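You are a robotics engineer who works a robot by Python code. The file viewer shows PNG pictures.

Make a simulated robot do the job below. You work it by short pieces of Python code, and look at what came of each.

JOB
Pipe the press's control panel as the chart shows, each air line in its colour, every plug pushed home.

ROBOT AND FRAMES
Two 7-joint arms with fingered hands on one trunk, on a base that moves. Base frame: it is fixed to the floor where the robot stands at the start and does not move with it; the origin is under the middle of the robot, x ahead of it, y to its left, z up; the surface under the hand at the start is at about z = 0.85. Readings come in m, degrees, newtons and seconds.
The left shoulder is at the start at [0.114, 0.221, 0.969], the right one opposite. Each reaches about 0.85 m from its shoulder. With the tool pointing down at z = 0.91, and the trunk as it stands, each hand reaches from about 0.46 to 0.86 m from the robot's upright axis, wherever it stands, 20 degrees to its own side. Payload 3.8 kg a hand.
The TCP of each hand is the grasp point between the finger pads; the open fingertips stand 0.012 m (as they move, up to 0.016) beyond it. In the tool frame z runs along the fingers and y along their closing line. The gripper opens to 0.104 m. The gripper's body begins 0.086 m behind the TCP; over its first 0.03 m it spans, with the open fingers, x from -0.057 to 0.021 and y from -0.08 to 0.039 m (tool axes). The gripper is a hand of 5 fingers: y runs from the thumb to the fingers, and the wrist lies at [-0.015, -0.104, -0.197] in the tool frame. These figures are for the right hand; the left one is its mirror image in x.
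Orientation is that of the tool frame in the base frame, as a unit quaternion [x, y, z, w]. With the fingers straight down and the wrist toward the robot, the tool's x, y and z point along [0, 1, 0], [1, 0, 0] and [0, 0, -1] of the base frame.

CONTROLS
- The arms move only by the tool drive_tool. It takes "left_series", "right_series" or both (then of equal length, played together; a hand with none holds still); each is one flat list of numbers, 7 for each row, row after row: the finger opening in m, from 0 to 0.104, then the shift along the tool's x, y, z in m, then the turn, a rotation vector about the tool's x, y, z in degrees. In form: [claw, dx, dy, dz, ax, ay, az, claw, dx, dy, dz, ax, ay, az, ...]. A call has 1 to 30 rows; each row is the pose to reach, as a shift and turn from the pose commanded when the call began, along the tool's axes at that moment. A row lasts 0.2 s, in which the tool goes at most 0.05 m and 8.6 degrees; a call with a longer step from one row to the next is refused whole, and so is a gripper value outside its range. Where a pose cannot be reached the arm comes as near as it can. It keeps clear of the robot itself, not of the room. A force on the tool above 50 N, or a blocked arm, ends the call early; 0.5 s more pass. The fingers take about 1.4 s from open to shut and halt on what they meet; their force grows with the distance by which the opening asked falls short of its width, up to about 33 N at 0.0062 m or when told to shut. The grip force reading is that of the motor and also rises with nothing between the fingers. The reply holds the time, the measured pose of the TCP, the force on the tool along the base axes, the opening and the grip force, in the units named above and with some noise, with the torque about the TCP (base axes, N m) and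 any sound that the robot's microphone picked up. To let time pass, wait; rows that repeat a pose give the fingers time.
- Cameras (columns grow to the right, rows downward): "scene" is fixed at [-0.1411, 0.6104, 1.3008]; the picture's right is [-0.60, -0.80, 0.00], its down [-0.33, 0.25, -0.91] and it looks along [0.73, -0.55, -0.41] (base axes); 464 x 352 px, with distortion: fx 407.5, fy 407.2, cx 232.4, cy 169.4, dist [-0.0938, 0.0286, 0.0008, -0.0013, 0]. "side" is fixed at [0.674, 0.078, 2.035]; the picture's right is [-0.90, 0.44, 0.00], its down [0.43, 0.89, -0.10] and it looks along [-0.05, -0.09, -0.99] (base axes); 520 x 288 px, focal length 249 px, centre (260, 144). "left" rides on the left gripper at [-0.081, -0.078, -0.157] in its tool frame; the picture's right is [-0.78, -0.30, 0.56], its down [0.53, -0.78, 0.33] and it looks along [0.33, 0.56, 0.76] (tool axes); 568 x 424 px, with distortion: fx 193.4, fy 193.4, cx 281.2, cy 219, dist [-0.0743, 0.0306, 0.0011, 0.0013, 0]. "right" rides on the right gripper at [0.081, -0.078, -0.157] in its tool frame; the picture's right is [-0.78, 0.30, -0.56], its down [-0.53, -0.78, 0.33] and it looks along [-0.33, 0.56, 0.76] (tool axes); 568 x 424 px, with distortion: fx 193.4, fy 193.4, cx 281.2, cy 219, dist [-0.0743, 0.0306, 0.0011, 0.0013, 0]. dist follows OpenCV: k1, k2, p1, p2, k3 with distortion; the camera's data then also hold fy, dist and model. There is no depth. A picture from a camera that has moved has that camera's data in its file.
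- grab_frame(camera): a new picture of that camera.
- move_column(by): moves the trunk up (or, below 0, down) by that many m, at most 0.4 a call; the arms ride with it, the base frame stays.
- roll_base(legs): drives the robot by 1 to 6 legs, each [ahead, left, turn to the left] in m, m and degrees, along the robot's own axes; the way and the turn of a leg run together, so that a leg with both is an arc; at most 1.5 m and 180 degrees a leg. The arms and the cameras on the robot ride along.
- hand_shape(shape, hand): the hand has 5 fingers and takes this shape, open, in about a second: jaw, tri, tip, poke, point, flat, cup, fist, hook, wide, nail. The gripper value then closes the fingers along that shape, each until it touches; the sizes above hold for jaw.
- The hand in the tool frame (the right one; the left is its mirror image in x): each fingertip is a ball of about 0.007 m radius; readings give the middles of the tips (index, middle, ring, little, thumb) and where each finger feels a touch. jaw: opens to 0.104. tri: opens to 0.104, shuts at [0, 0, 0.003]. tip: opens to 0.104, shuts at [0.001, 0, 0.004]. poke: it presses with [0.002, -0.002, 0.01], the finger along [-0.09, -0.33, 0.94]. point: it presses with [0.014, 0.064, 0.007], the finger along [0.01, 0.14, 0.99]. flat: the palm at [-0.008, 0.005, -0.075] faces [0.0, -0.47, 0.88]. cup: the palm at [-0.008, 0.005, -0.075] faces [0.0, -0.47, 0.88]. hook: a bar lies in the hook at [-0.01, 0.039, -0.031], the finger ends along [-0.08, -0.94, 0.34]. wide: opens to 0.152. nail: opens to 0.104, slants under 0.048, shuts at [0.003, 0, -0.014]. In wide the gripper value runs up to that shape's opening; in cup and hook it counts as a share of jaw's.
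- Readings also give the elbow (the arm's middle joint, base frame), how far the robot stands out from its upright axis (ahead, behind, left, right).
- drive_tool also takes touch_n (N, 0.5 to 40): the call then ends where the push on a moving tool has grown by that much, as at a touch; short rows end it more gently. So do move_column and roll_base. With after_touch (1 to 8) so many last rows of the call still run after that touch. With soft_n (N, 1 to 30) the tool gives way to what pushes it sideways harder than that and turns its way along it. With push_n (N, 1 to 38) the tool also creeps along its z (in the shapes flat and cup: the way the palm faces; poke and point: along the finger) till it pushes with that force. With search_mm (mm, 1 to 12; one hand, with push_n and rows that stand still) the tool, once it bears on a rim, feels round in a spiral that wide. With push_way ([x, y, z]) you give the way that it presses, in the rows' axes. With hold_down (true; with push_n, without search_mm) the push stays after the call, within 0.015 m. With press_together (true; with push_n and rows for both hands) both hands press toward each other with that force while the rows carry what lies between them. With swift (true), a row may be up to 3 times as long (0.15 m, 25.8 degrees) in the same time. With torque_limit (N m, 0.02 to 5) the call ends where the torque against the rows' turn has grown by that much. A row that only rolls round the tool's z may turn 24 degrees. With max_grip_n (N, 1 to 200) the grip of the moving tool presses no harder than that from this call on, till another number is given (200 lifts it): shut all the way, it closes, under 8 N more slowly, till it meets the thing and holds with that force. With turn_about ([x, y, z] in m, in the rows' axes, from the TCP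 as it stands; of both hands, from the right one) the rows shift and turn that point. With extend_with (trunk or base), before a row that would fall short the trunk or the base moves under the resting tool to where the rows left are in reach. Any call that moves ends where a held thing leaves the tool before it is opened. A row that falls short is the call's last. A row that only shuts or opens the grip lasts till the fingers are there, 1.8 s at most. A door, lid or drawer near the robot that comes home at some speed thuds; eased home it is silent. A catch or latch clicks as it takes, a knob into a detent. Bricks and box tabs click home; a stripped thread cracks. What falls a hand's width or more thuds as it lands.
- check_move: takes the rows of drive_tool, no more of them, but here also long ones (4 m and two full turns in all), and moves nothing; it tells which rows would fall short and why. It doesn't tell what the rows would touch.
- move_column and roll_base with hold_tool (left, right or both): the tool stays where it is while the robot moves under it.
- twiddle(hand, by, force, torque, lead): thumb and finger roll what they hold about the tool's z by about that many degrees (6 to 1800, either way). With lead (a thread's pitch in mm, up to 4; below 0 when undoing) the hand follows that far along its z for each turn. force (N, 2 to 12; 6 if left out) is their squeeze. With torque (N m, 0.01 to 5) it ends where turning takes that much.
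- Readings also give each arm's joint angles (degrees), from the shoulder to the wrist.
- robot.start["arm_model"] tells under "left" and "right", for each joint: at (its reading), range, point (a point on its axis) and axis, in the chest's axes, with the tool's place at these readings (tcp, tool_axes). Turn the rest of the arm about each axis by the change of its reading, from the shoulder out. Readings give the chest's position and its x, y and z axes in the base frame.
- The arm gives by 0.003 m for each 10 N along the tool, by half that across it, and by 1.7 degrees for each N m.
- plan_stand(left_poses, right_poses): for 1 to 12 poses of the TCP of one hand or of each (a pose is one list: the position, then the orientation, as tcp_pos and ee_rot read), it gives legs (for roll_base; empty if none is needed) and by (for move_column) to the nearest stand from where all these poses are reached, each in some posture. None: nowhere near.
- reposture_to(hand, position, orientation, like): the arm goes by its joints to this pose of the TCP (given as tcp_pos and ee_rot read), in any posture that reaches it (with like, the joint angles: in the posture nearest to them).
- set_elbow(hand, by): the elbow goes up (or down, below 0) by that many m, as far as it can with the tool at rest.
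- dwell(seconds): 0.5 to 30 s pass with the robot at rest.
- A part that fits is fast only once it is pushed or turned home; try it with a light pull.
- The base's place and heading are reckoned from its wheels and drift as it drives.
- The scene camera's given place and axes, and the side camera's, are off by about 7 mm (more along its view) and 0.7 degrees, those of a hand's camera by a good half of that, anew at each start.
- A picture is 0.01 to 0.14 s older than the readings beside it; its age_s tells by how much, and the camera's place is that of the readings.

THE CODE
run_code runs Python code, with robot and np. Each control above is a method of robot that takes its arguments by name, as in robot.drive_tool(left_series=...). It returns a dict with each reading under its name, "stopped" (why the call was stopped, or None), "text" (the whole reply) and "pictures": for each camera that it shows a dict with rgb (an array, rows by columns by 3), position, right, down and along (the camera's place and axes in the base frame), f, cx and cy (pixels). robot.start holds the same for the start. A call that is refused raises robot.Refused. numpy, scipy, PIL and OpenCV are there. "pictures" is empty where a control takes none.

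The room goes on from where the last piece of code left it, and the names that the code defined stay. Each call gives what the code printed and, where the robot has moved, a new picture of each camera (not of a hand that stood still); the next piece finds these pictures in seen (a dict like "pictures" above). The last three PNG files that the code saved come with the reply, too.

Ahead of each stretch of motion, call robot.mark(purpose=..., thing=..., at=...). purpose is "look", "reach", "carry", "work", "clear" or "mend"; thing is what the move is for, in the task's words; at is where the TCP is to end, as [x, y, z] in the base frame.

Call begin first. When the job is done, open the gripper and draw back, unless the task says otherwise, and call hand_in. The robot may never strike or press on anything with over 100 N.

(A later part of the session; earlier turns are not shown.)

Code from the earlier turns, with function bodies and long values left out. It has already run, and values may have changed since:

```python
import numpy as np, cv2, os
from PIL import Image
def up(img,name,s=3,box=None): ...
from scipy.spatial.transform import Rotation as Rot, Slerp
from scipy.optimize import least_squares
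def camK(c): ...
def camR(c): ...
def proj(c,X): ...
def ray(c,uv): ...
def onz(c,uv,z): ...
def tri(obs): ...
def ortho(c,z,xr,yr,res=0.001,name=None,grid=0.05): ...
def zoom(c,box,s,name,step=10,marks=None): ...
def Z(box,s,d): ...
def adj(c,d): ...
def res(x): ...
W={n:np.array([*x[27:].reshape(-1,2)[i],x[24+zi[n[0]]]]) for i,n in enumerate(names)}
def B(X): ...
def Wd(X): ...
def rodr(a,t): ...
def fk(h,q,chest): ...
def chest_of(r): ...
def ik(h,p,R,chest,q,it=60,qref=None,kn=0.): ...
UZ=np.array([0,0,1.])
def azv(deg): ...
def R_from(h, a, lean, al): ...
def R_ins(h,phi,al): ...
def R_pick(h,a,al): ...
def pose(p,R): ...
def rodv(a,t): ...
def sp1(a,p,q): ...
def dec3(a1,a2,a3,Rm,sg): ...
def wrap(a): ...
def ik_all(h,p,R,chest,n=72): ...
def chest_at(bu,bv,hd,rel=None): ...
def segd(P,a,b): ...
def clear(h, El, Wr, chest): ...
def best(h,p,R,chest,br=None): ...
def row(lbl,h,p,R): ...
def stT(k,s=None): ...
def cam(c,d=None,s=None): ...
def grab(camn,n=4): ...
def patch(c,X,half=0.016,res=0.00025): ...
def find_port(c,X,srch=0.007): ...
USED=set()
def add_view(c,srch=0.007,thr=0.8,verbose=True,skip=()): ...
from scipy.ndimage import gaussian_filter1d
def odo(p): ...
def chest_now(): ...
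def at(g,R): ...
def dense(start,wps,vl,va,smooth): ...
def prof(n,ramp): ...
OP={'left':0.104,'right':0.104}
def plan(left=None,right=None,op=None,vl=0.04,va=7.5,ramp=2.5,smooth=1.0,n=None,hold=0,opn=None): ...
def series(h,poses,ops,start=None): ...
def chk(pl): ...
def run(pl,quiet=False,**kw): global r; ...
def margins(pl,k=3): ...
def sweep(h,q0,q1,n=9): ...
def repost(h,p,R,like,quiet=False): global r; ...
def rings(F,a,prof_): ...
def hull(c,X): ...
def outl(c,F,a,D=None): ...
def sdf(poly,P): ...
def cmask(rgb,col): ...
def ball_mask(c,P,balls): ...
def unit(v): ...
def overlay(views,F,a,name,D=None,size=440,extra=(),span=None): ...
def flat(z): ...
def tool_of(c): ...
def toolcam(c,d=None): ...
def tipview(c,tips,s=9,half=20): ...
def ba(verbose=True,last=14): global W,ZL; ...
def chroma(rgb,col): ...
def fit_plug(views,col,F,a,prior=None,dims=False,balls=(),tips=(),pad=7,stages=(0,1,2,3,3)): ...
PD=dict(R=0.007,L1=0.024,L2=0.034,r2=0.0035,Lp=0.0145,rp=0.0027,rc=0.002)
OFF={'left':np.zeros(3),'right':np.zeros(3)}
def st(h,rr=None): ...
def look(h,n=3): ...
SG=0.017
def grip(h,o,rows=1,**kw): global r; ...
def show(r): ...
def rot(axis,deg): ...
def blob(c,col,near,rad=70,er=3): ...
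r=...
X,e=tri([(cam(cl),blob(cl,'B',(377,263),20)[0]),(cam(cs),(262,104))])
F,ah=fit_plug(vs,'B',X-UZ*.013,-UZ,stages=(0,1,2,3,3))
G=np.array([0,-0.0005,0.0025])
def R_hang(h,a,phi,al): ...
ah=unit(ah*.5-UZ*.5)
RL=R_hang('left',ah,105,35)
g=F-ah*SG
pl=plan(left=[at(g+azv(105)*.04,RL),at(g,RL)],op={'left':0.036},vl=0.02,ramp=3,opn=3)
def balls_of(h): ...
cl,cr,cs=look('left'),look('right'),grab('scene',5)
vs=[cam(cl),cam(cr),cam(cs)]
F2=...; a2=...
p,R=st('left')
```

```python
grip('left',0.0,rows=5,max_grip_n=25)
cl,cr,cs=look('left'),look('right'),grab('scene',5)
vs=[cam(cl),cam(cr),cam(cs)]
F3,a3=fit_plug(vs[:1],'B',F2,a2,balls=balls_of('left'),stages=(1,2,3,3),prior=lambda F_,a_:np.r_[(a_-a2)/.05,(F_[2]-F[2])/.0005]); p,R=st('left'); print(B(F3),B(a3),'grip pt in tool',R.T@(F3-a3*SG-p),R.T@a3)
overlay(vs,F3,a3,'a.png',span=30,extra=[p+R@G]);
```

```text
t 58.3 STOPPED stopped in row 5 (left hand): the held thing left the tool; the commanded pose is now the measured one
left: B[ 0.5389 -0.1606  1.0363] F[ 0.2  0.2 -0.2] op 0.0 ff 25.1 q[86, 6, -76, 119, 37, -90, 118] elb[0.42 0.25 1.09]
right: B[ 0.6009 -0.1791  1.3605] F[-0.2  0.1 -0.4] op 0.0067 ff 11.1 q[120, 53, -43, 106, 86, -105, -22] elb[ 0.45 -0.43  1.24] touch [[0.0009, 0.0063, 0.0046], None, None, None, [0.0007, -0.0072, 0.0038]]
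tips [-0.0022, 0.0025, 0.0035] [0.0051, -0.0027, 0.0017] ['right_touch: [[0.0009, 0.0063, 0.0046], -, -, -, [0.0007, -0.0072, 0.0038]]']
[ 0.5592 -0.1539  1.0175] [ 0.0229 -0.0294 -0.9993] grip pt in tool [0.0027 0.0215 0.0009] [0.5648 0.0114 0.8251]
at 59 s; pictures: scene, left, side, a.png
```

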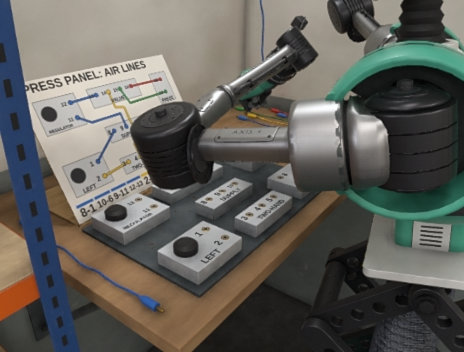

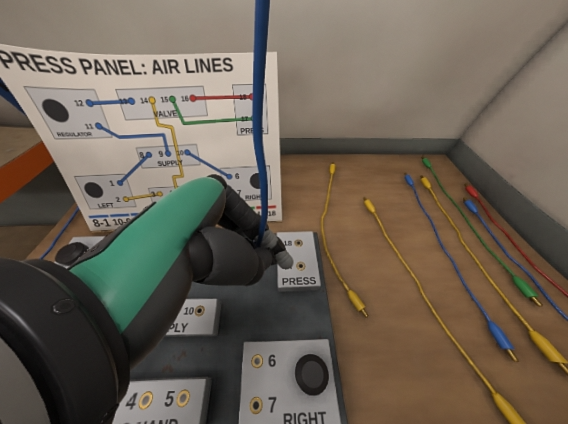

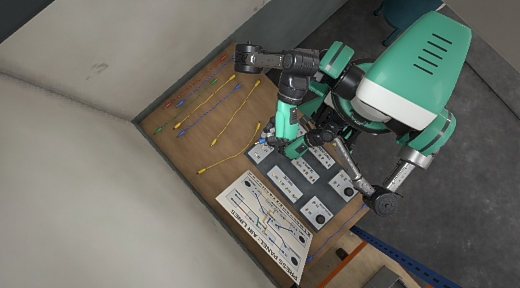

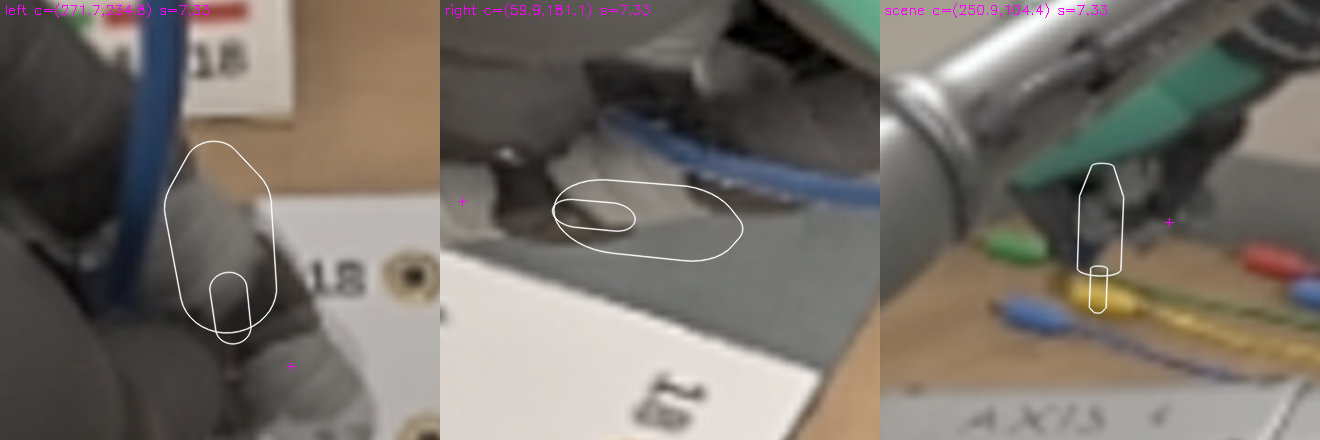

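```python
robot.mark(purpose='mend',thing='blue air line, hanging plug',at=odo(st('left')[0]))
grip('left',0.04,rows=3)
r=robot.dwell(seconds=2.5)
cl,cr,cs=look('left'),look('right'),grab('scene',5)
vs=[cam(cl),cam(cr),cam(cs)]
F3,a3=fit_plug(vs[:1],'B',F2,a2,balls=balls_of('left'),stages=(0,1,2,3,3),prior=lambda F_,a_:np.r_[(a_-a2)/.03,(F_[2]-F[2])/.0003]); p,R=st('left'); print(B(F3),B(a3),'grip pt in tool',R.T@(F3-a3*SG-p),R.T@a3)
overlay(vs,F3,a3,'a.png',span=30,extra=[p+R@G]); print(r['left_fingertips'])
```

```text
t 60.3 
left: B[ 0.5385 -0.1607  1.0367] F[0.1 0.1 0.5] op 0.04 ff 0.1 q[86, 6, -76, 119, 37, -90, 118] elb[0.42 0.25 1.09]
right: B[ 0.601  -0.1792  1.3605] F[ 0.1 -0.3 -0.7] op 0.0067 ff 10.5 q[120, 53, -43, 106, 86, -105, -22] elb[ 0.45 -0.43  1.24] touch [[0.0008, 0.0049, 0.0053], None, None, None, [0.0011, -0.0078, 0.0038]]
tips [-0.0004, 0.0271, 0.0044] [-0.0007, -0.0276, 0.0031] ['right_touch: [[0.0008, 0.0049, 0.0053], -, -, -, [0.0011, -0.0078, 0.0038]]']
[ 0.5432 -0.1554  1.0175] [ 0.0375 -0.0133 -0.9992] grip pt in tool [ 0.0046  0.0053 -0.0007] [0.5743 0.0297 0.8181]
[[-0.0004, 0.0271, 0.0044], [0.0091, -0.0038, -0.0465], [0.0248, -0.0074, -0.0542], [0.0365, -0.0084, -0.0617], [-0.0007, -0.0276, 0.0031]]
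at 63 s; pictures: scene, left, side, a.png
```

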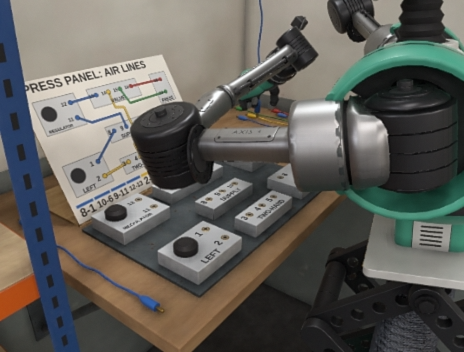

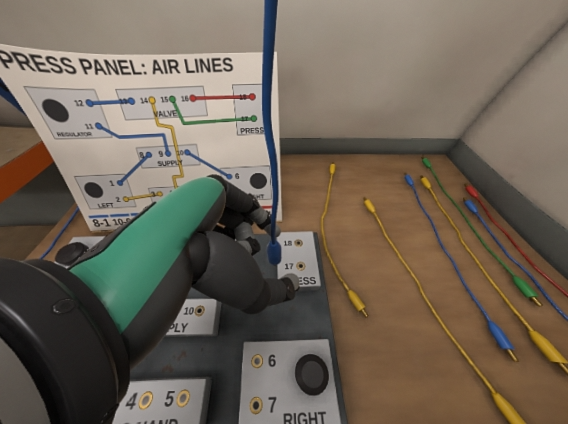

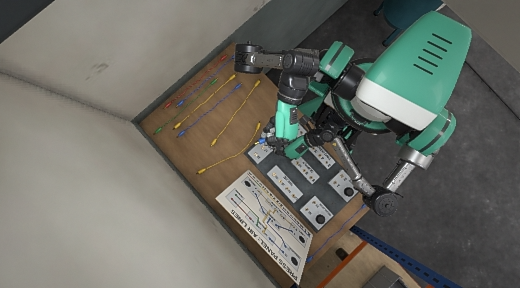

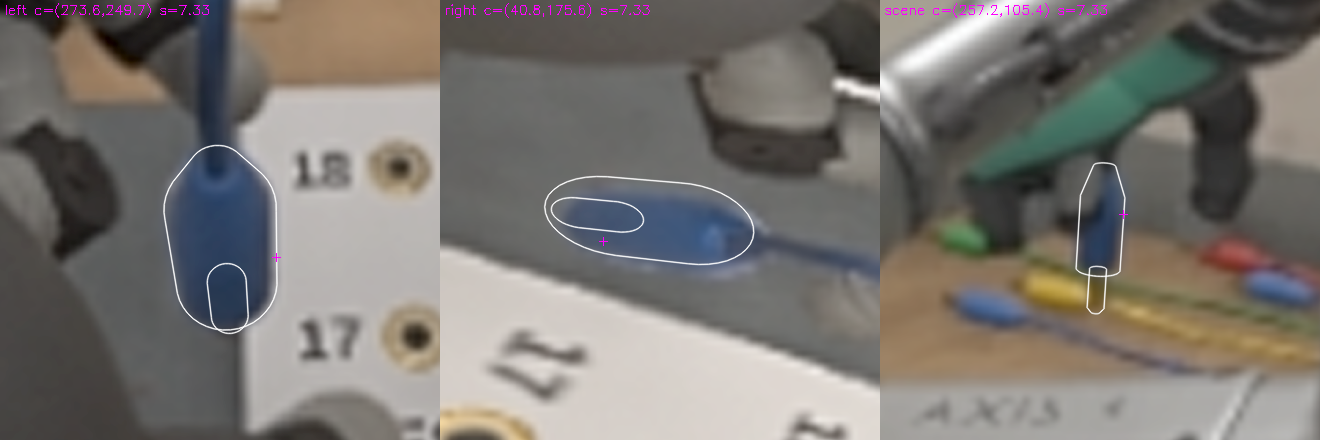

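```python
G=np.array([0,-0.0005,0.0042])
cl=look('left')
F4,a4=fit_plug([cam(cl)],'B',F3,a3,balls=balls_of('left'),stages=(1,2,3,3),prior=lambda F_,a_:np.r_[(a_-a2)/.03,(F_[2]-F[2])/.0003]); print(B(F4))
p,R=st('left'); run(plan(left=[at(F4-a4*SG,R)],op={'left':0.028},n=3,hold=1),quiet=True)
cl=look('left'); p,R=st('left')
F4,a4=fit_plug([cam(cl)],'B',F4,a4,balls=balls_of('left'),stages=(1,2,3,3),prior=lambda F_,a_:np.r_[(a_-a2)/.03,(F_[2]-F[2])/.0003]); d=F4-a4*SG-p-R@G
print(B(F4),'out',-d@azv(105),'y',d@R[:,1],'up',d[2])
im1=overlay([cam(cl)],F4,a4,None,span=30,extra=[p+R@G])
if abs(d@azv(105))<.0018:
    grip('left',0.0,rows=3,max_grip_n=6); r=robot.dwell(seconds=0.6); show(r); print(r['left_fingertips'])
cl=look('left'); Image.fromarray(np.hstack([im1,overlay([cam(cl),cam(grab('scene',4))],F4,a4,None,span=30)])).save('a.png')
```

```text
[ 0.5432 -0.1555  1.0175]
[ 0.5425 -0.1571  1.0175] out 0.0016070315149261944 y -0.0005713518845179042 up -0.0002721507662396274
t 66.4 
left: B[ 0.542  -0.1524  1.0381] F[-0.2 -0.2  1. ] op 0.0102 ff 6.0 q[85, 8, -75, 120, 38, -89, 117] elb[0.42 0.26 1.09] touch [[-0.0014, 0.0073, 0.0037], None, None, None, [-0.0007, -0.0053, 0.0042]]
right: B[ 0.601  -0.1792  1.3605] F[ 0.   0.  -1.3] op 0.0066 ff 11.4 q[120, 53, -43, 106, 86, -105, -22] elb[ 0.45 -0.43  1.24] touch [[0.0011, 0.0062, 0.0054], None, None, None, [0.0012, -0.0066, 0.0043]]
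tips [-0.0005, 0.0119, 0.0036] [-0.0004, -0.0123, 0.003] ['left_touch: [[-0.0014, 0.0073, 0.0037], -, -, -, [-0.0007, -0.0053, 0.0042]]', 'right_touch: [[0.0011, 0.0062, 0.0054], -, -, -, [0.0012, -0.0066, 0.0043]]']
t 67.0 
left: B[ 0.5421 -0.1525  1.0381] F[ 0.3 -0.5 -0.3] op 0.0083 ff 6.2 q[85, 8, -75, 120, 38, -89, 117] elb[0.42 0.26 1.09] touch [[-0.0007, 0.0075, 0.0042], None, None, None, [-0.0013, -0.0055, 0.0039]]
right: B[ 0.601  -0.1792  1.3605] F[-0.1 -0.2  0.7] op 0.0066 ff 11.5 q[120, 53, -43, 106, 86, -105, -22] elb[ 0.45 -0.43  1.24] touch [[0.0014, 0.0065, 0.0052], None, None, None, [0.0013, -0.0071, 0.0038]]
[[-0.0005, 0.0119, 0.0036], [0.0097, -0.0036, -0.0578], [0.0251, -0.0062, -0.064], [0.0375, -0.0059, -0.0707], [-0.0004, -0.0123, 0.003]]
at 67 s; pictures: scene, left, side, a.png
```

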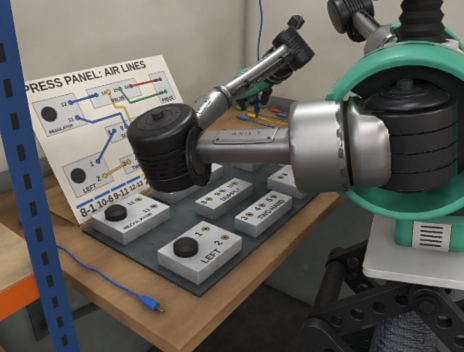

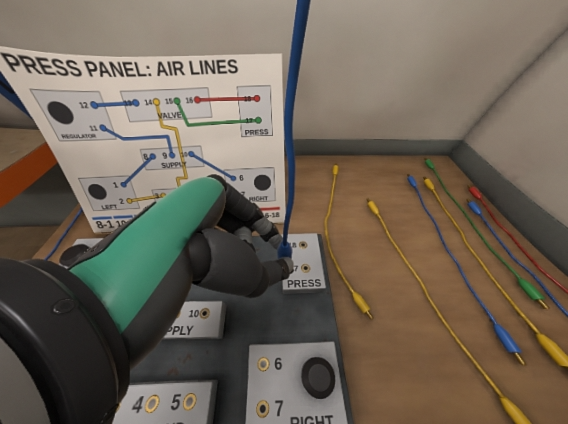

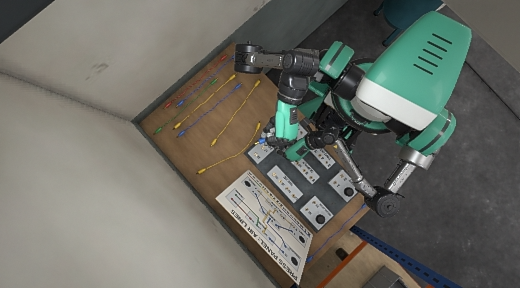

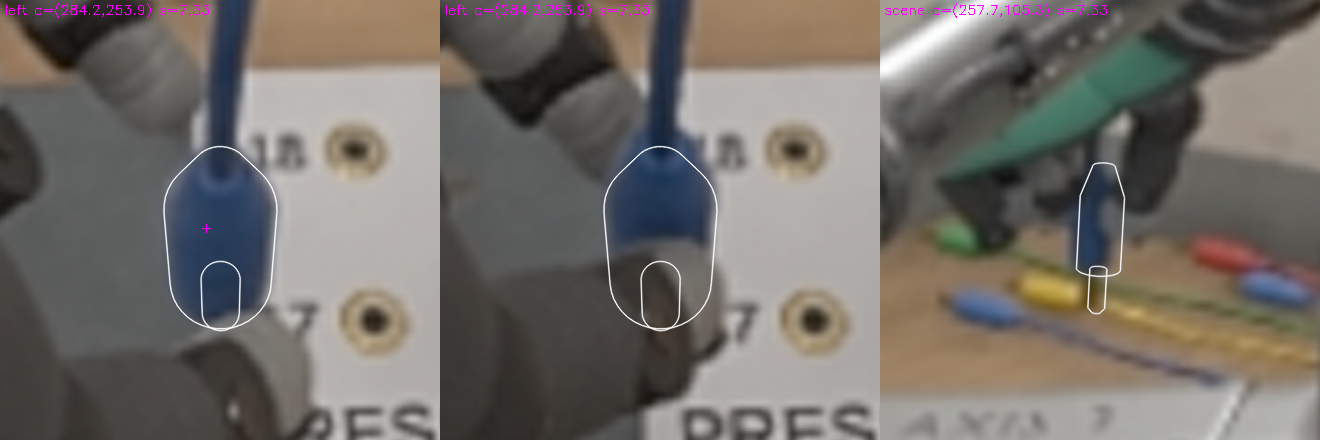

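```python
def plan2(keys,vl=0.035,va=7.5,ramp=3,smooth=1.2,op=None,opn=None,hold=0,n=None):
    # keys: list of {'left':pose,'right':pose}; both hands pass their keys at the same moment
    hs=list(keys[0]); K={h:[st(h)]+[k[h] for k in keys] for h in hs}; c=[]
    for i in range(len(keys)):
        c.append(max(max(np.linalg.norm(K[h][i+1][0]-K[h][i][0])/vl,np.degrees(Rot.from_matrix(K[h][i][1].T@K[h][i+1][1]).magnitude())/va,1e-3) for h in hs))
    s=np.r_[0,np.cumsum(c)]; t=np.linspace(0,s[-1],400); t[-1]=s[-1]; N=n or int(np.ceil(s[-1]+min(ramp,s[-1]))); poses={}; out={}
    for h in hs:
        P=np.array([k[0] for k in K[h]]); q=Slerp(s,Rot.from_matrix([k[1] for k in K[h]]))(t).as_quat()
        for i in range(1,400):
            if q[i]@q[i-1]<0: q[i]*=-1
        X=np.c_[np.c_[[np.interp(t,s,P[:,k]) for k in range(3)]].T,q]
        if len(keys)>1 and smooth>0: X=gaussian_filter1d(np.r_[2*X[0]-X[:0:-1],X,2*X[-1]-X[-2::-1]],min(smooth/s[-1]*400,60),axis=0)[399:799]
        Y=np.c_[[np.interp(prof(N,ramp)*399,np.arange(400),X[:,k]) for k in range(7)]].T; Y=np.r_[Y,np.repeat(Y[-1:],hold,0)]
        poses[h]=[(y[:3],Rot.from_quat(y[3:]).as_matrix()) for y in Y]
        out[h]=np.interp(np.arange(1,len(Y)+1),[0,opn or 1],[OP[h],(op or {}).get(h,OP[h])])
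    return poses,out
HS=np.array([[0,.012,.003,.007],[0,-.012,.002,.008],[.002,.022,-.010,.008],[.005,.034,-.030,.009],[.009,.03,-.072,.013],[-.009,.034,-.029,.009],[-.007,.008,-.031,.008],[-.027,.031,-.035,.009],[-.025,.004,-.038,.008],[-.043,.024,-.044,.009],[-.038,.002,-.048,.008],
 [-.03,.028,-.072,.016],[-.045,.018,-.078,.014],[0,-.022,-.012,.011],[0,-.034,-.035,.013],[0,-.035,-.065,.021],[-.002,-.005,-.095,.025],[-.033,-.005,-.095,.025],[-.015,-.04,-.118,.03],[-.015,-.068,-.148,.04],[-.015,-.104,-.197,.05],[.081,-.078,-.157,.008],[.087,-.088,-.171,.024],[.045,-.085,-.165,.014]])
def spheres(h,p,R):
    X=HS[:,:3]*([1,1,1] if h=='right' else [-1,1,1]); return p+X@R.T,HS[:,3]
def hh(pL,pR):
    a_,ra=spheres('left',*pL); b_,rb=spheres('right',*pR); return (np.linalg.norm(a_[:,None]-b_[None],axis=2)-ra[:,None]-rb[None]).min()
KN=[Wd([.6204,.2116,.904]),Wd([.4428,.2116,.904]),Wd([.441,-.197,.904])]
def room(h,p,R,skip=(),lo=2):
    X,rad=spheres(h,p,R); X=X[lo:]; rad=rad[lo:]; b=B(X); o={}
    o['wall']=min((b[:,1]+.688-rad).min(),(.946-b[:,0]-rad).min())
    o['rack']=(np.hypot(b[:,0]-.525,b[:,1]-.40)-.03-rad).min()
    def box(lo_,hi_): return (np.linalg.norm(np.maximum(0,np.maximum(np.array(lo_)-b,b-np.array(hi_))),axis=1)-rad).min()
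    o['bench']=box([.335,-.69,.8],[.95,.347,.851])
    o['blocks']=min(box([u0,v0,.85],[u1,v1,.8855]) for u0,u1,v0,v1 in [(.565,.659,.122,.243),(.388,.478,.122,.243),(.553,.657,-.227,-.158),(.388,.477,-.227,-.107),(.489,.538,-.062,.077),(.388,.438,-.062,.077),(.598,.657,-.098,.083)])
    n=np.array([-.873,0,.488]); d=(b-[.698,0,.855])@n; al=(b-[.698,0,.855])@np.array([.488,0,.873])
    o['chart']=(np.sqrt(np.maximum(d,0)**2+np.maximum(0,np.maximum(-.17-b[:,1],b[:,1]-.255))**2+np.maximum(0,al-.305)**2)-rad).min()
    o['knob']=min((np.hypot(np.maximum(0,np.linalg.norm((X-k)[:,:2],axis=1)-.021),np.maximum(0,X[:,2]-k[2]))-rad).min() for k in KN)
    us=[i for i in USED if i not in skip]
    if us:
        X,rad=spheres(h,p,R)
        o['plugs']=min(min((segd(X,W['p%d'%i],W['p%d'%i]+UZ*.022)-.007-rad).min(),(segd(X,W['p%d'%i],W['p%d'%i]+UZ*.034)-.0035-rad).min()) for i in us)
    return o
def audit(pl,skip=(),check=True):
    poses=pl[0]; N=len(next(iter(poses.values())))
    for h in poses:
        rs=[room(h,*x,skip) for x in poses[h]]; print(h,{k:int(min(x[k] for x in rs)*1e3) for k in rs[0]})
    L=poses.get('left',[st('left')]*N); Rr=poses.get('right',[st('right')]*N)
    print('hands',[int(hh(a_,b_)*1e3) for a_,b_ in zip(L,Rr)][::2]); 
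    if 'left' in IH and 'right' in IH: print('span',[int(1e3*np.linalg.norm(a_[0]+a_[1]@(IH['left'][0]-IH['left'][1]*.034)-b_[0]-b_[1]@(IH['right'][0]-IH['right'][1]*.034))) for a_,b_ in zip(L,Rr)][::2])
    margins(pl)
    if check:
        k=max(1,int(np.ceil(N/30))); t=robot.check_move(**{h+'_series':series(h,poses[h][::-1][::k][::-1],pl[1][h][::-1][::k][::-1]) for h in poses})['text']
        print('rows',N,[l for l in t.split('\n') if 'fingertips' not in l])
def contact_mid(h):
    t=r[h+'_touch']; return (np.array(t[0])+np.array(t[4]))/2
IH={}
aL=np.array([np.sin(np.radians(35)),0,np.cos(np.radians(35))]); IH['left']=(np.array([-.001,.001,.004])+aL*SG,aL)
aR=np.array([-.7071,0,.7071]); IH['right']=(np.array([.0013,-.0005,.0045])+aR*SG,aR)
def ins_pose(h,X,phi,gap):
    # tool pose with the held plug upright, its pin's end `gap` over X, wrist leaning to azimuth phi
    F,a_=IH[h]; sg=1 if h=='right' else -1; l=np.array([-sg,0,0.]); l=unit(l-a_*(l@a_)); T=np.c_[a_,l,np.cross(a_,l)]; Wm=np.c_[-UZ,azv(phi),np.cross(-UZ,azv(phi))]
    R=Wm@T.T; return (np.array(X)+UZ*(gap+PD['Lp'])-R@F,R)
def mix(Ra,Rb,t): return Slerp([0,1],Rot.from_matrix([Ra,Rb]))(t).as_matrix()
pL,RL0=st('left'); pR,RR0=st('right')
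eL=ins_pose('left',W['p12'],150,0.03); eR=ins_pose('right',W['p13']+Wd([-0.01,-0.10,0]),-90,0.04)
keys=[{'left':(Wd([0.55,-0.06,1.04]),mix(RL0,eL[1],.2)),'right':(Wd([0.61,-0.19,1.27]),mix(RR0,eR[1],.25))},
      {'left':(Wd([0.59,0.05,1.01]),mix(RL0,eL[1],.6)),'right':(Wd([0.62,-0.14,1.12]),mix(RR0,eR[1],.65))},{'left':eL,'right':eR}]
pl=plan2(keys); audit(pl)
```

```text
left {'wall': 298, 'rack': 162, 'bench': 98, 'blocks': 63, 'chart': 94, 'knob': 50}
right {'wall': 273, 'rack': 421, 'bench': 100, 'blocks': 66, 'chart': 79, 'knob': 141}
hands [159, 149, 143, 138, 135, 135, 132, 133, 139]
span [305, 278, 251, 231, 216, 206, 195, 186, 185]
left [19, 13, 11, 12, 16, 19]
right [33, 24, 16, 9, 8, 9]
rows 18 ['every row is in reach']
at 67 s; pictures: scene, side
```

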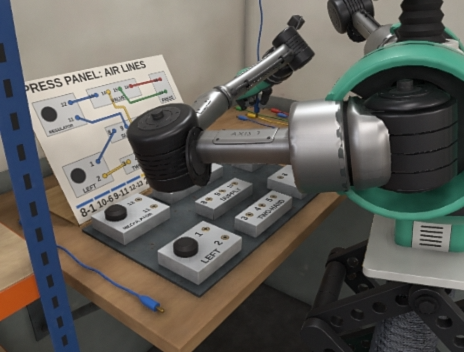

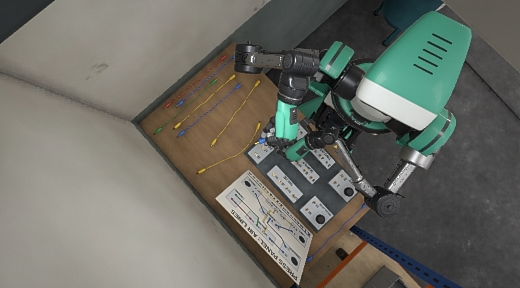

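```python
robot.mark(purpose='carry',thing='blue air line to ports 12 and 13',at=odo(eL[0]))
run(pl,max_grip_n=11)
cl,cr,cs=look('left'),look('right'),grab('scene',5)
def held(h):
    p,R=st(h); return p+R@IH[h][0],R@IH[h][1]
vs=[cam(cl),cam(cr),cam(cs)]
Image.fromarray(np.vstack([overlay(vs,*held(h),None,span=30) for h in ('left','right')])).save('a.png')
```

```text
t 71.1 
left: B[0.6309 0.1419 0.9508] F[-0.1 -0.5 -0.5] op 0.0083 ff 10.8 q[75, 42, -75, 124, 26, -96, 132] elb[0.32 0.4  1.06] touch [[-0.003, 0.0077, 0.0046], None, None, None, [-0.002, -0.0059, 0.0044]]
right: B[ 0.6276 -0.0468  0.9616] F[ 0.4 -1.2 -0.3] op 0.0074 ff 4.7 q[61, 74, -63, 134, 44, -43, 100] elb[ 0.38 -0.5   1.1 ] touch [[0.0024, 0.0065, 0.005], None, None, None, [0.0024, -0.0075, 0.0038]]
left miss [-1.  -0.7  0.4] 0.19
right miss [0.3 0.1 1.7] 0.18
at 71 s; pictures: scene, right, left, side, a.png
```

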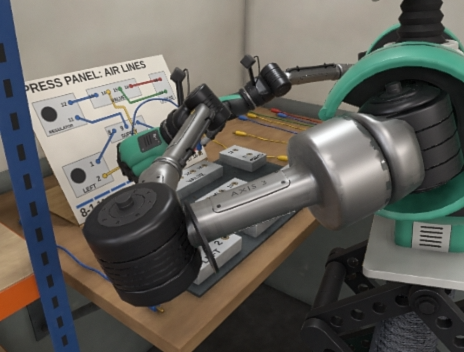

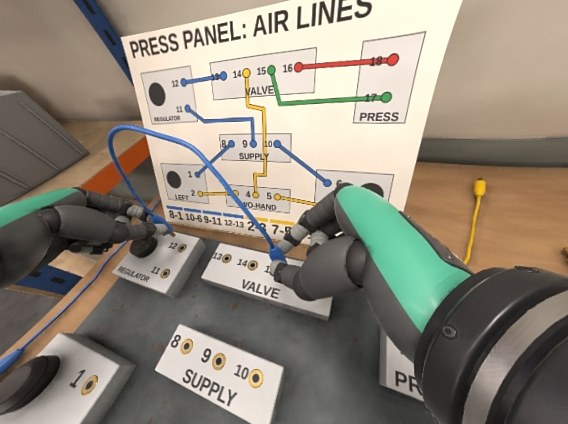

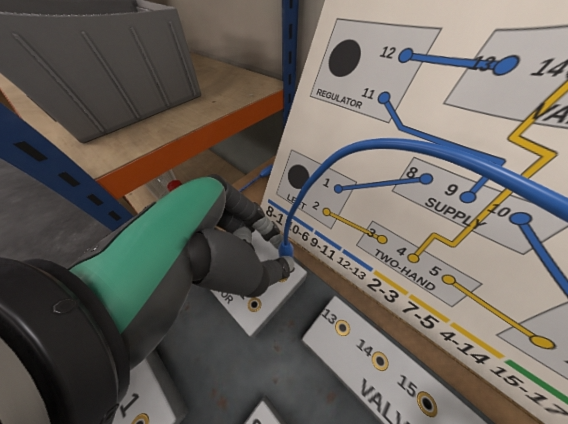

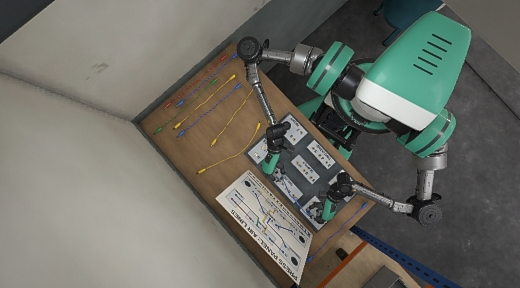

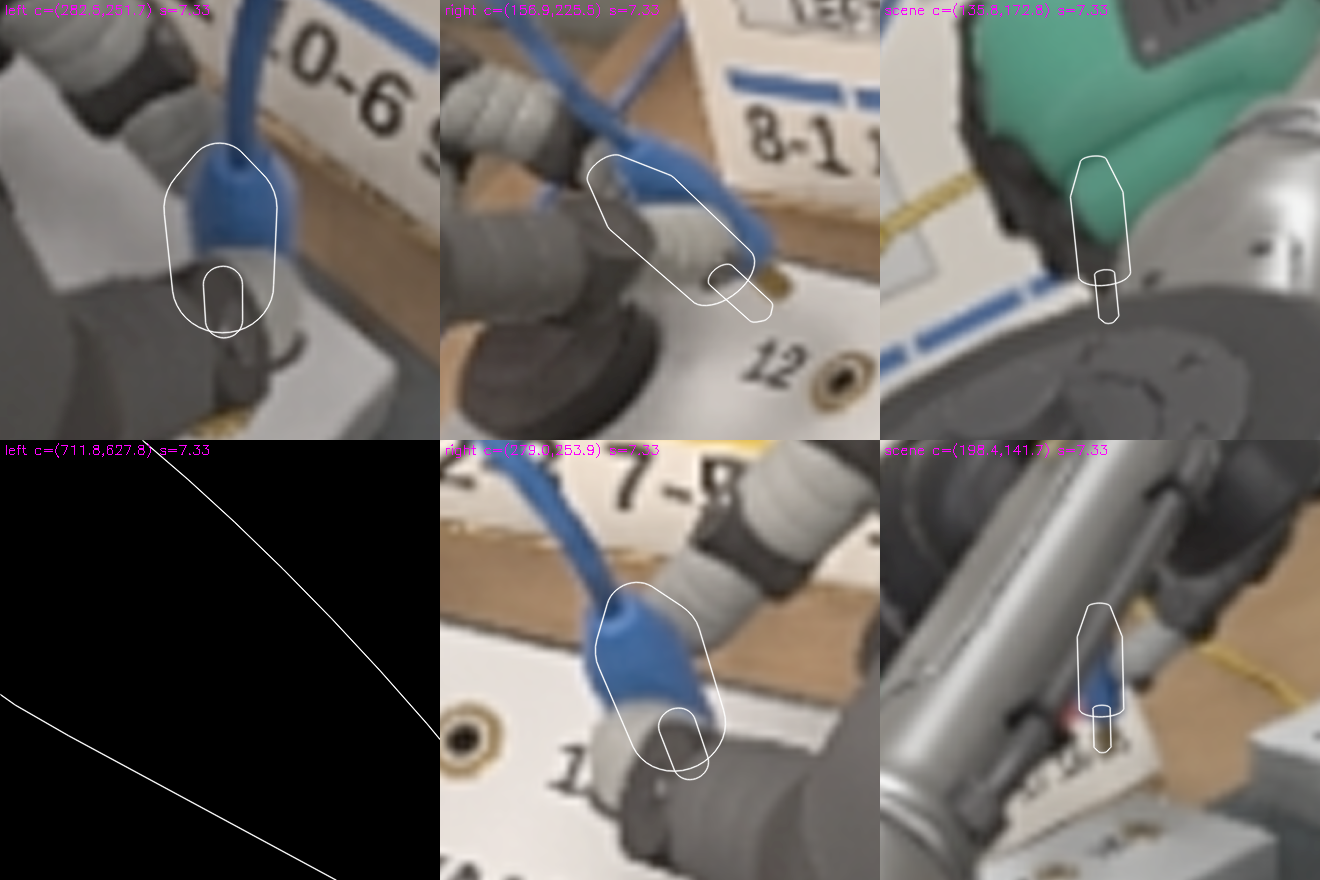

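```python
print(r['left_fingertips'],r['right_fingertips'])
add_view(cl,0.004); add_view(cr,0.004); ba()
vs=[cam(cl),cam(cr)]
F0,a0=held('left')
Fh,ahh=fit_plug(vs,'B',F0,a0,balls=balls_of('left'),stages=(1,2,3,3),tips=[(vs[1],np.array([170.2,234.8]))],prior=lambda F_,a_:np.r_[(a_-a0)/.1,(F_-F0)/.01]); p,R=st('left')
print(B(Fh),B(ahh),'grip pt in tool',R.T@(Fh-ahh*SG-p),R.T@ahh,'tip vs port',B(Fh+ahh*PD['Lp']-W['p12'])*1e3)
im=overlay(vs,Fh,ahh,None,span=25,size=600,extra=[W['p12']])
F0,a0=held('right')
Fr,ar=fit_plug(vs[1:],'B',F0,a0,balls=balls_of('right'),stages=(1,2,3,3),prior=lambda F_,a_:np.r_[(a_-a0)/.1,(F_[2]-F0[2])/.002]); p,R=st('right')
print(B(Fr),B(ar),'grip pt in tool',R.T@(Fr-ar*SG-p),R.T@ar)
Image.fromarray(np.vstack([im,overlay([vs[1],cam(cs)],Fr,ar,None,span=25,size=600)])).save('a.png')
```

```text
[[-0.002, 0.0123, 0.004], [0.0087, -0.0019, -0.0589], [0.0252, -0.0039, -0.0647], [0.0375, -0.0059, -0.0707], [-0.0004, -0.011, 0.0026]] [[0.0009, 0.0102, 0.0049], [-0.0074, -0.0034, -0.057], [-0.025, -0.004, -0.065], [-0.0361, -0.0058, -0.0701], [0.0011, -0.0129, 0.0023]]
left  11:(-1.8,1.2|0.97) 13:(-2.0,1.0|0.98) 14:(-2.1,1.3|0.96) 15:(-1.9,1.2|0.91)
right  1:(1.0,0.6|0.94) 8:(0.4,0.1|0.96) 9:(0.3,-0.1|0.96) 10:(0.2,-0.1|0.96) 11:(0.4,0.4|0.92) 12:(0.7,0.3|0.84) 13:(0.2,-0.4|0.91) 14:(-0.0,-0.3|0.94)
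z [0.8863 0.8552 0.8587 0.8852] stand [0.7294 0.216 ] 0.01
left [ 4.2  2.5 11.5] [-0.15 -0.27  0.09]
right [-1.4  0.3  2.4] [-0.12 -0.29 -0.28]
[('s', 49, 0.18, (0.0, 0.0, -0.0)), ('s', 54, 0.16, (0.0, -0.0, -0.0)), ('l', 48, 0.16, (-0.1, 0.5, 0.4)), ('r', 33, 0.2, (0.1, -0.5, 0.1)), ('l', 9, 0.08, (0.3, 0.5, 0.3)), ('r', 6, 0.1, (-0.6, -0.6, -0.9)), ('l', 12, 0.07, (0.5, 0.1, 0.0)), ('r', 17, 0.24, (-0.3, -0.3, -0.3)), ('r', 7, 0.16, (-0.4, 0.8, 0.1)), ('l', 4, 0.06, (1.4, -0.4, 0.2)), ('r', 8, 0.14, (-0.3, -0.0, -0.1))]
tips [array([-0.3,  0.6]), array([0.6, 1.2]), array([-0.5, -0.8]), array([1.2, 0. ])]
[0.6403 0.1443 0.9291] [ 0.0154  0.1257 -0.992 ] grip pt in tool [-0.0042  0.0036  0.007 ] [0.6095 0.1189 0.7838] tip vs port [ 5.7609  4.1676 28.4051]
[ 0.6263 -0.0398  0.9419] [-0.0087 -0.004  -1.    ] grip pt in tool [ 0.0026 -0.0007  0.0058] [-0.7087 -0.0068  0.7055]
at 71 s; pictures: a.png
```

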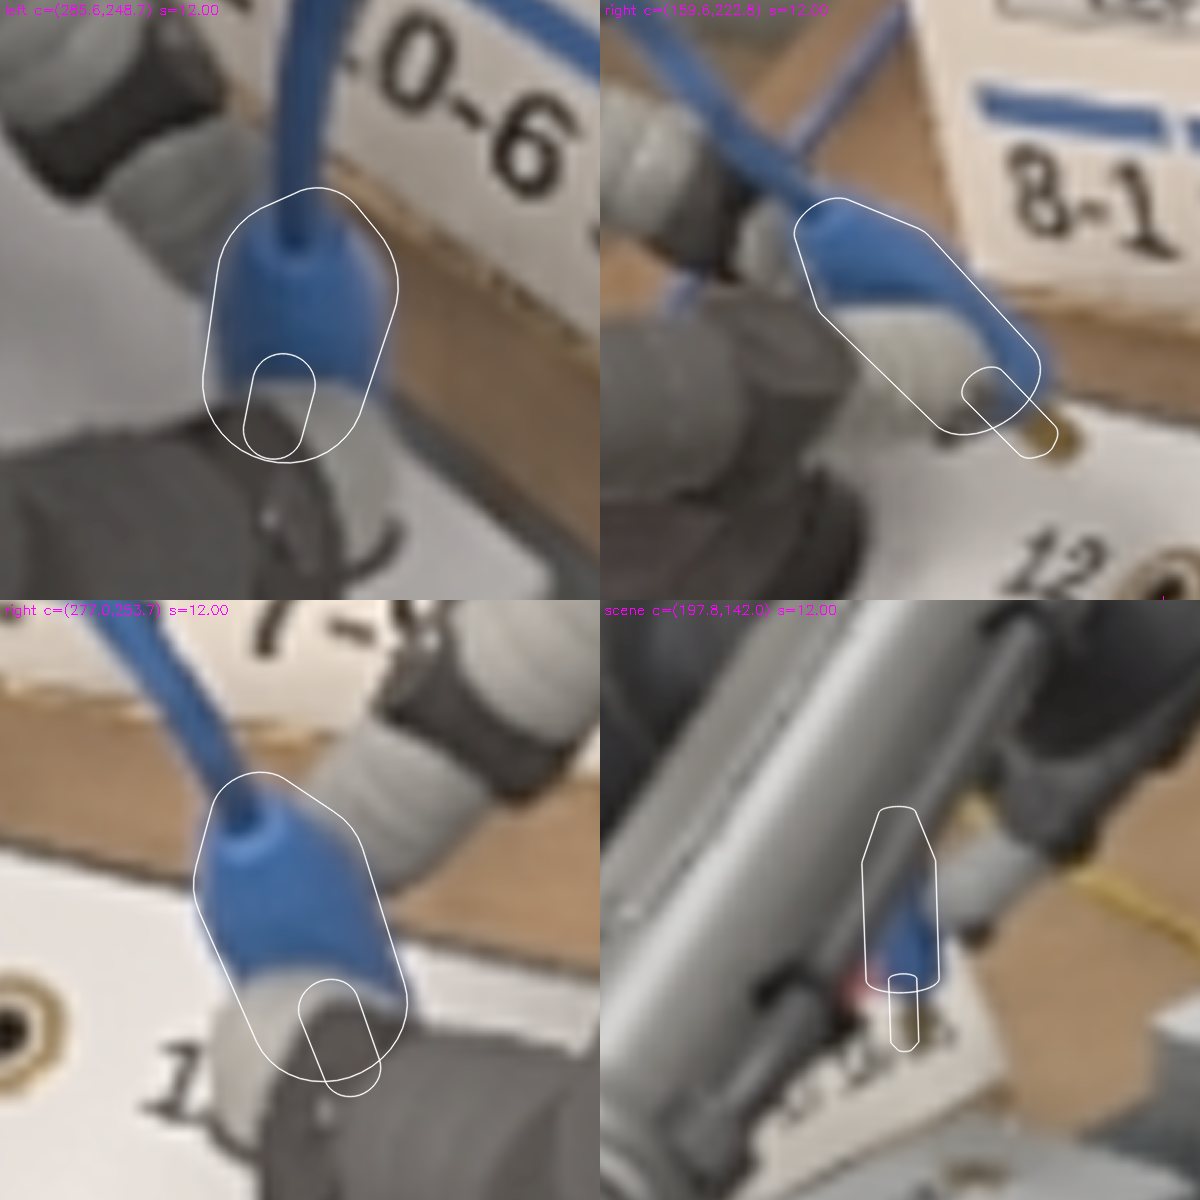

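```python
def reg(c,srch=0.004,thr=0.82,verbose=True,skip=()):
    cc=cam(c); X=[];U=[];ids=[]
    for i in range(1,19):
        if i in USED or i in skip: continue
        f=find_port(cc,W['p%d'%i],srch)
        if f and f[1]>thr: X.append(W['p%d'%i]);U.append(f[0]);ids.append(i)
    if not X:
        if verbose: print(c['name'],'no ports')
        cc['shift']=np.zeros(3); return cc
    X=np.array(X);U=np.array(U)
    def mk(x):
        o=adj(cc,np.r_[0,0,0,x[3:]]); o['position']=cc['position']+x[:3]; return o
    s=least_squares(lambda x:np.r_[((proj(mk(x),X)-U)/.2).ravel(),x[:3]/.0012,x[3:]/np.radians(.08)],np.zeros(6),x_scale=1e-3,loss='soft_l1')
    o=mk(s.x); o['shift']=s.x[:3]
    if verbose: print(c['name'],'reg',ids,(B(s.x[:3])*1e3).round(1),np.degrees(s.x[3:]).round(2),'rms',np.sqrt(((proj(o,X)-U)**2).mean()).round(2))
    return o
def pts_prior(feats,base=None,w=1.5):
    def f(F,a):
        o=[(proj(c,F+a*s)[0]-np.array(uv))*w for c,s,uv in feats]
        if base: o.append(np.ravel(base(F,a)))
        return np.concatenate(o)
    return f
vl_,vr_=reg(cl),reg(cr)
F0,a0=held('left')
feats=[(vl_,-.034,(285.35,243.9)),(vr_,-.034,(153.1,215.7)),(vr_,.0135,(172.5,234.2))]
Fh,ahh=fit_plug([vl_,vr_],'B',Fh,ahh,balls=balls_of('left'),stages=(2,3,3),prior=pts_prior(feats,lambda F_,a_:(a_-a0)/.2,2.)); p,R=st('left'); p=p+vl_['shift']
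print(B(Fh),B(ahh),'grip pt in tool',R.T@(Fh-ahh*SG-p),R.T@ahh,'tip vs port',B(Fh+ahh*PD['Lp']-W['p12'])*1e3)
print([(proj(c,Fh+ahh*s)[0]-uv).round(1) for c,s,uv in feats])
overlay([vl_,vr_],Fh,ahh,'a.png',span=25,size=650,extra=[W['p12'],Fh-ahh*.034]);
```

```text
left reg [11, 13, 14, 15] [ 1.2 -0.8  0.2] [ 0.    0.01 -0.02] rms 0.04
right reg [1, 8, 9, 10, 11, 12, 13, 14] [-0.1  0.3 -0.1] [-0.03 -0.02 -0.07] rms 0.09
[0.64   0.1412 0.9304] [ 0.0308  0.0607 -0.9977] grip pt in tool [-0.0041  0.0018  0.0055] [0.5754 0.0703 0.8149] tip vs port [ 5.733   0.1849 29.6579]
[array([ 0.3, -0.1]), array([-0.1,  0.1]), array([0.3, 0.1])]
at 71 s; pictures: a.png
```

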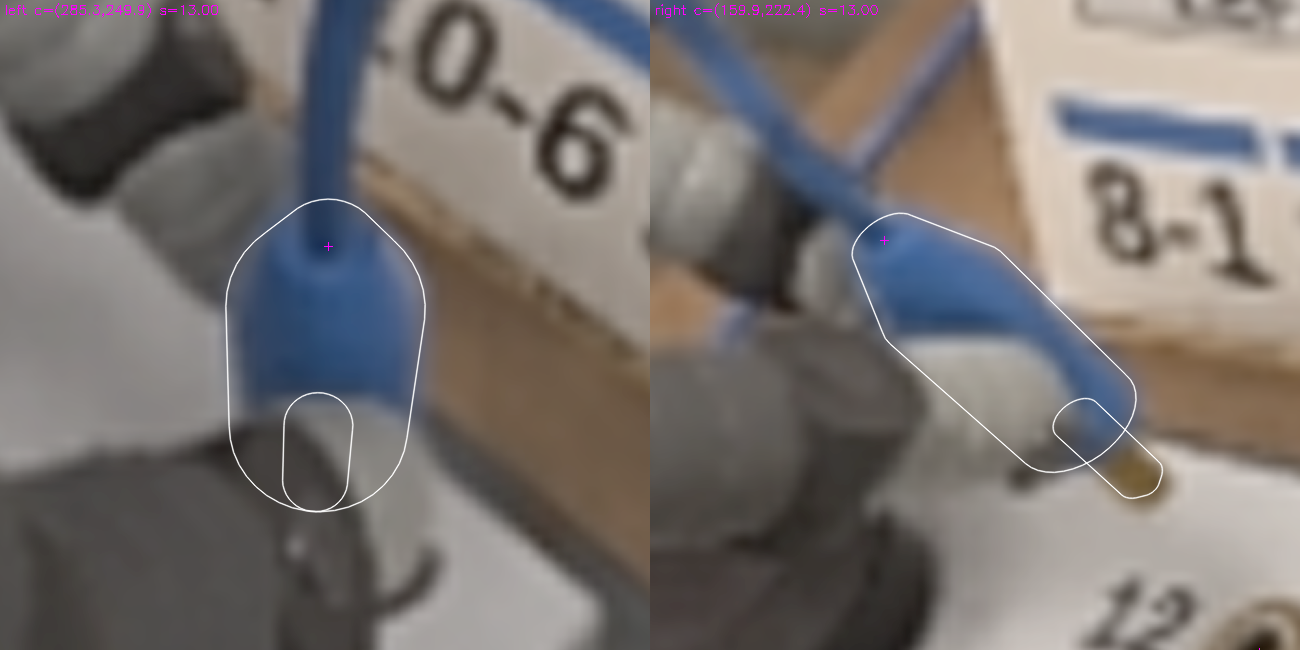

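```python
IH['left']=(R.T@(Fh-p),R.T@ahh); OFF['left']=OFF['left']+vl_['shift']
robot.mark(purpose='work',thing='blue plug into port 12',at=odo(ins_pose('left',W['p12'],150,-0.0145)[0]))
run(plan(left=[ins_pose('left',W['p12'],150,0.004)],vl=0.01,va=3,ramp=2,hold=1))
def sense():
    global cl,cr,vl_,vr_
    cl,cr=look('left'),look('right'); vl_,vr_=reg(cl),reg(cr); OFF['left']=OFF['left']+vl_['shift']; OFF['right']=OFF['right']+vr_['shift']
sense()
F0,a0=held('left'); print('tip vs port',B(F0+a0*PD['Lp']-W['p12'])*1e3,B(a0))
overlay([vl_,vr_],F0,a0,'a.png',span=25,size=650,extra=[W['p12'],F0-a0*.034]);
```

```text
t 72.6 
left: B[0.63   0.143  0.9236] F[-0.1 -0.4  0. ] op 0.0089 ff 10.5 q[71, 45, -74, 124, 27, -88, 131] elb[0.3  0.41 1.05] touch [[-0.0022, 0.0072, 0.0041], None, None, None, [-0.0027, -0.0063, 0.0039]]
right: B[ 0.6274 -0.046   0.9613] F[-0.1 -0.2 -0.3] op 0.0074 ff 5.2 q[61, 74, -63, 134, 44, -43, 100] elb[ 0.38 -0.5   1.1 ] touch [[0.0022, 0.0063, 0.005], None, None, None, [0.0025, -0.0071, 0.0046]]
left miss [ 1.6 -1.1 -0.4] 0.29
left reg [13, 14, 15] [ 1.  -0.8  1. ] [ 0.    0.02 -0.01] rms 0.03
right reg [1, 8, 9, 10, 11, 13, 14] [-0.2  0.3 -0.1] [-0.02 -0.02 -0.08] rms 0.09
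tip vs port [0.7149 0.1019 4.0879] [ 0.0009  0.0016 -1.    ]
at 73 s; pictures: scene, left, side, a.png
```

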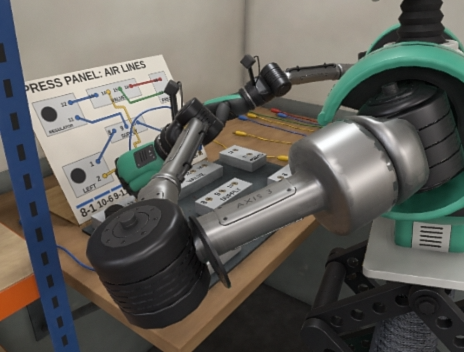

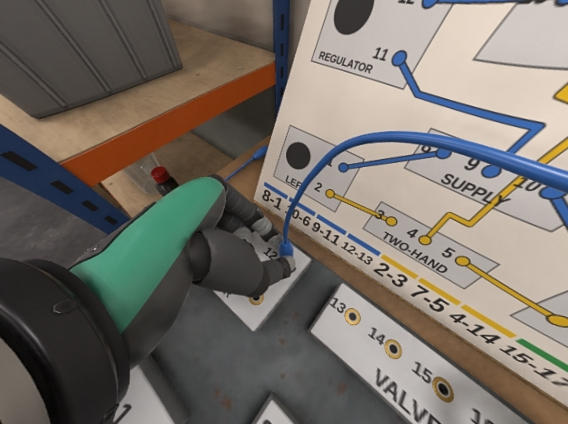

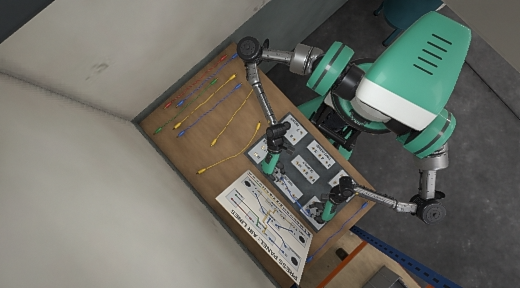

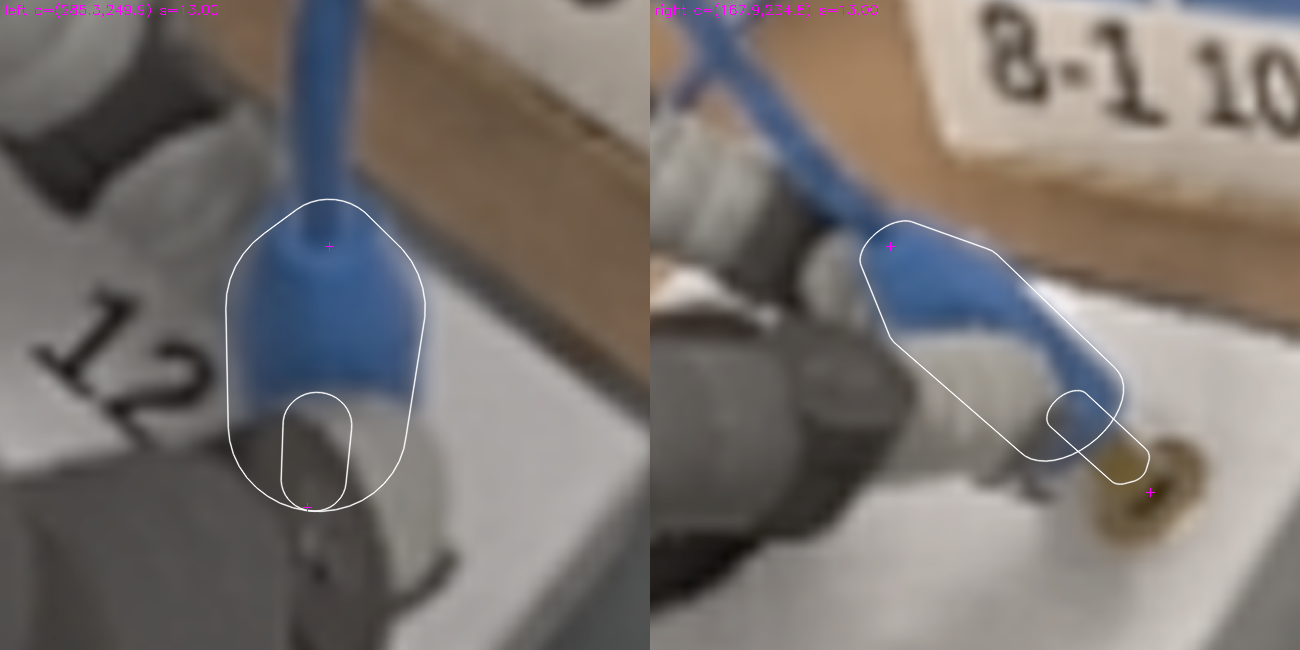

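```python
def tipoff(h,port):
    F,a_=held(h); return B(F+a_*PD['Lp']-W['p%d'%port])*1e3
def descend(h,depth,step=0.001,lat=(0,0),hold=0,**kw):
    p,R=st(h); n=int(np.ceil(abs(depth)/step)); d=Wd([lat[0],lat[1],0])*1e-3
    ps=[(p+d-UZ*depth*i/n,R) for i in range(1,n+1)]; ps+=ps[-1:]*hold
    run(({h:ps},{h:[OP[h]]*len(ps)}),quiet=True,**kw); show(r)
descend('left',0.021,0.001,lat=(-0.5,0),touch_n=4)
print(tipoff('left',12)); sense(); print(tipoff('left',12))
F0,a0=held('left'); overlay([vl_,vr_],F0,a0,'a.png',span=25,size=650,extra=[W['p12'],F0-a0*.034]);
```

```text
t 74.8 STOPPED stopped in row 9 (left hand): the force on the tool changed by as much as was asked; the commanded pose now lies on the row's line, as far along as the tool got
left: B[0.6292 0.1444 0.9194] F[-0.3  0.8  2.5] op 0.009 ff 11.0 q[71, 46, -75, 124, 26, -87, 132] elb[0.3  0.41 1.05] touch [[-0.0013, 0.0072, 0.0041], None, None, None, [-0.0018, -0.0059, 0.0047]]
right: B[ 0.627  -0.0457  0.9611] F[0.4 0.6 0.4] op 0.0084 ff 5.1 q[61, 74, -63, 134, 44, -43, 100] elb[ 0.38 -0.49  1.09]
[ 0.7743  0.2929 -0.6121]
left reg [13, 14] [ 0.5 -0.2  0. ] [ 0.    0.   -0.01] rms 0.02
right reg [1, 8, 9, 10, 11, 13, 14] [-0.1  0.3 -0.2] [-0.02 -0.03 -0.09] rms 0.08
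[-0.2524  0.9764 -0.8033]
at 77 s; pictures: scene, right, left, side, a.png
```

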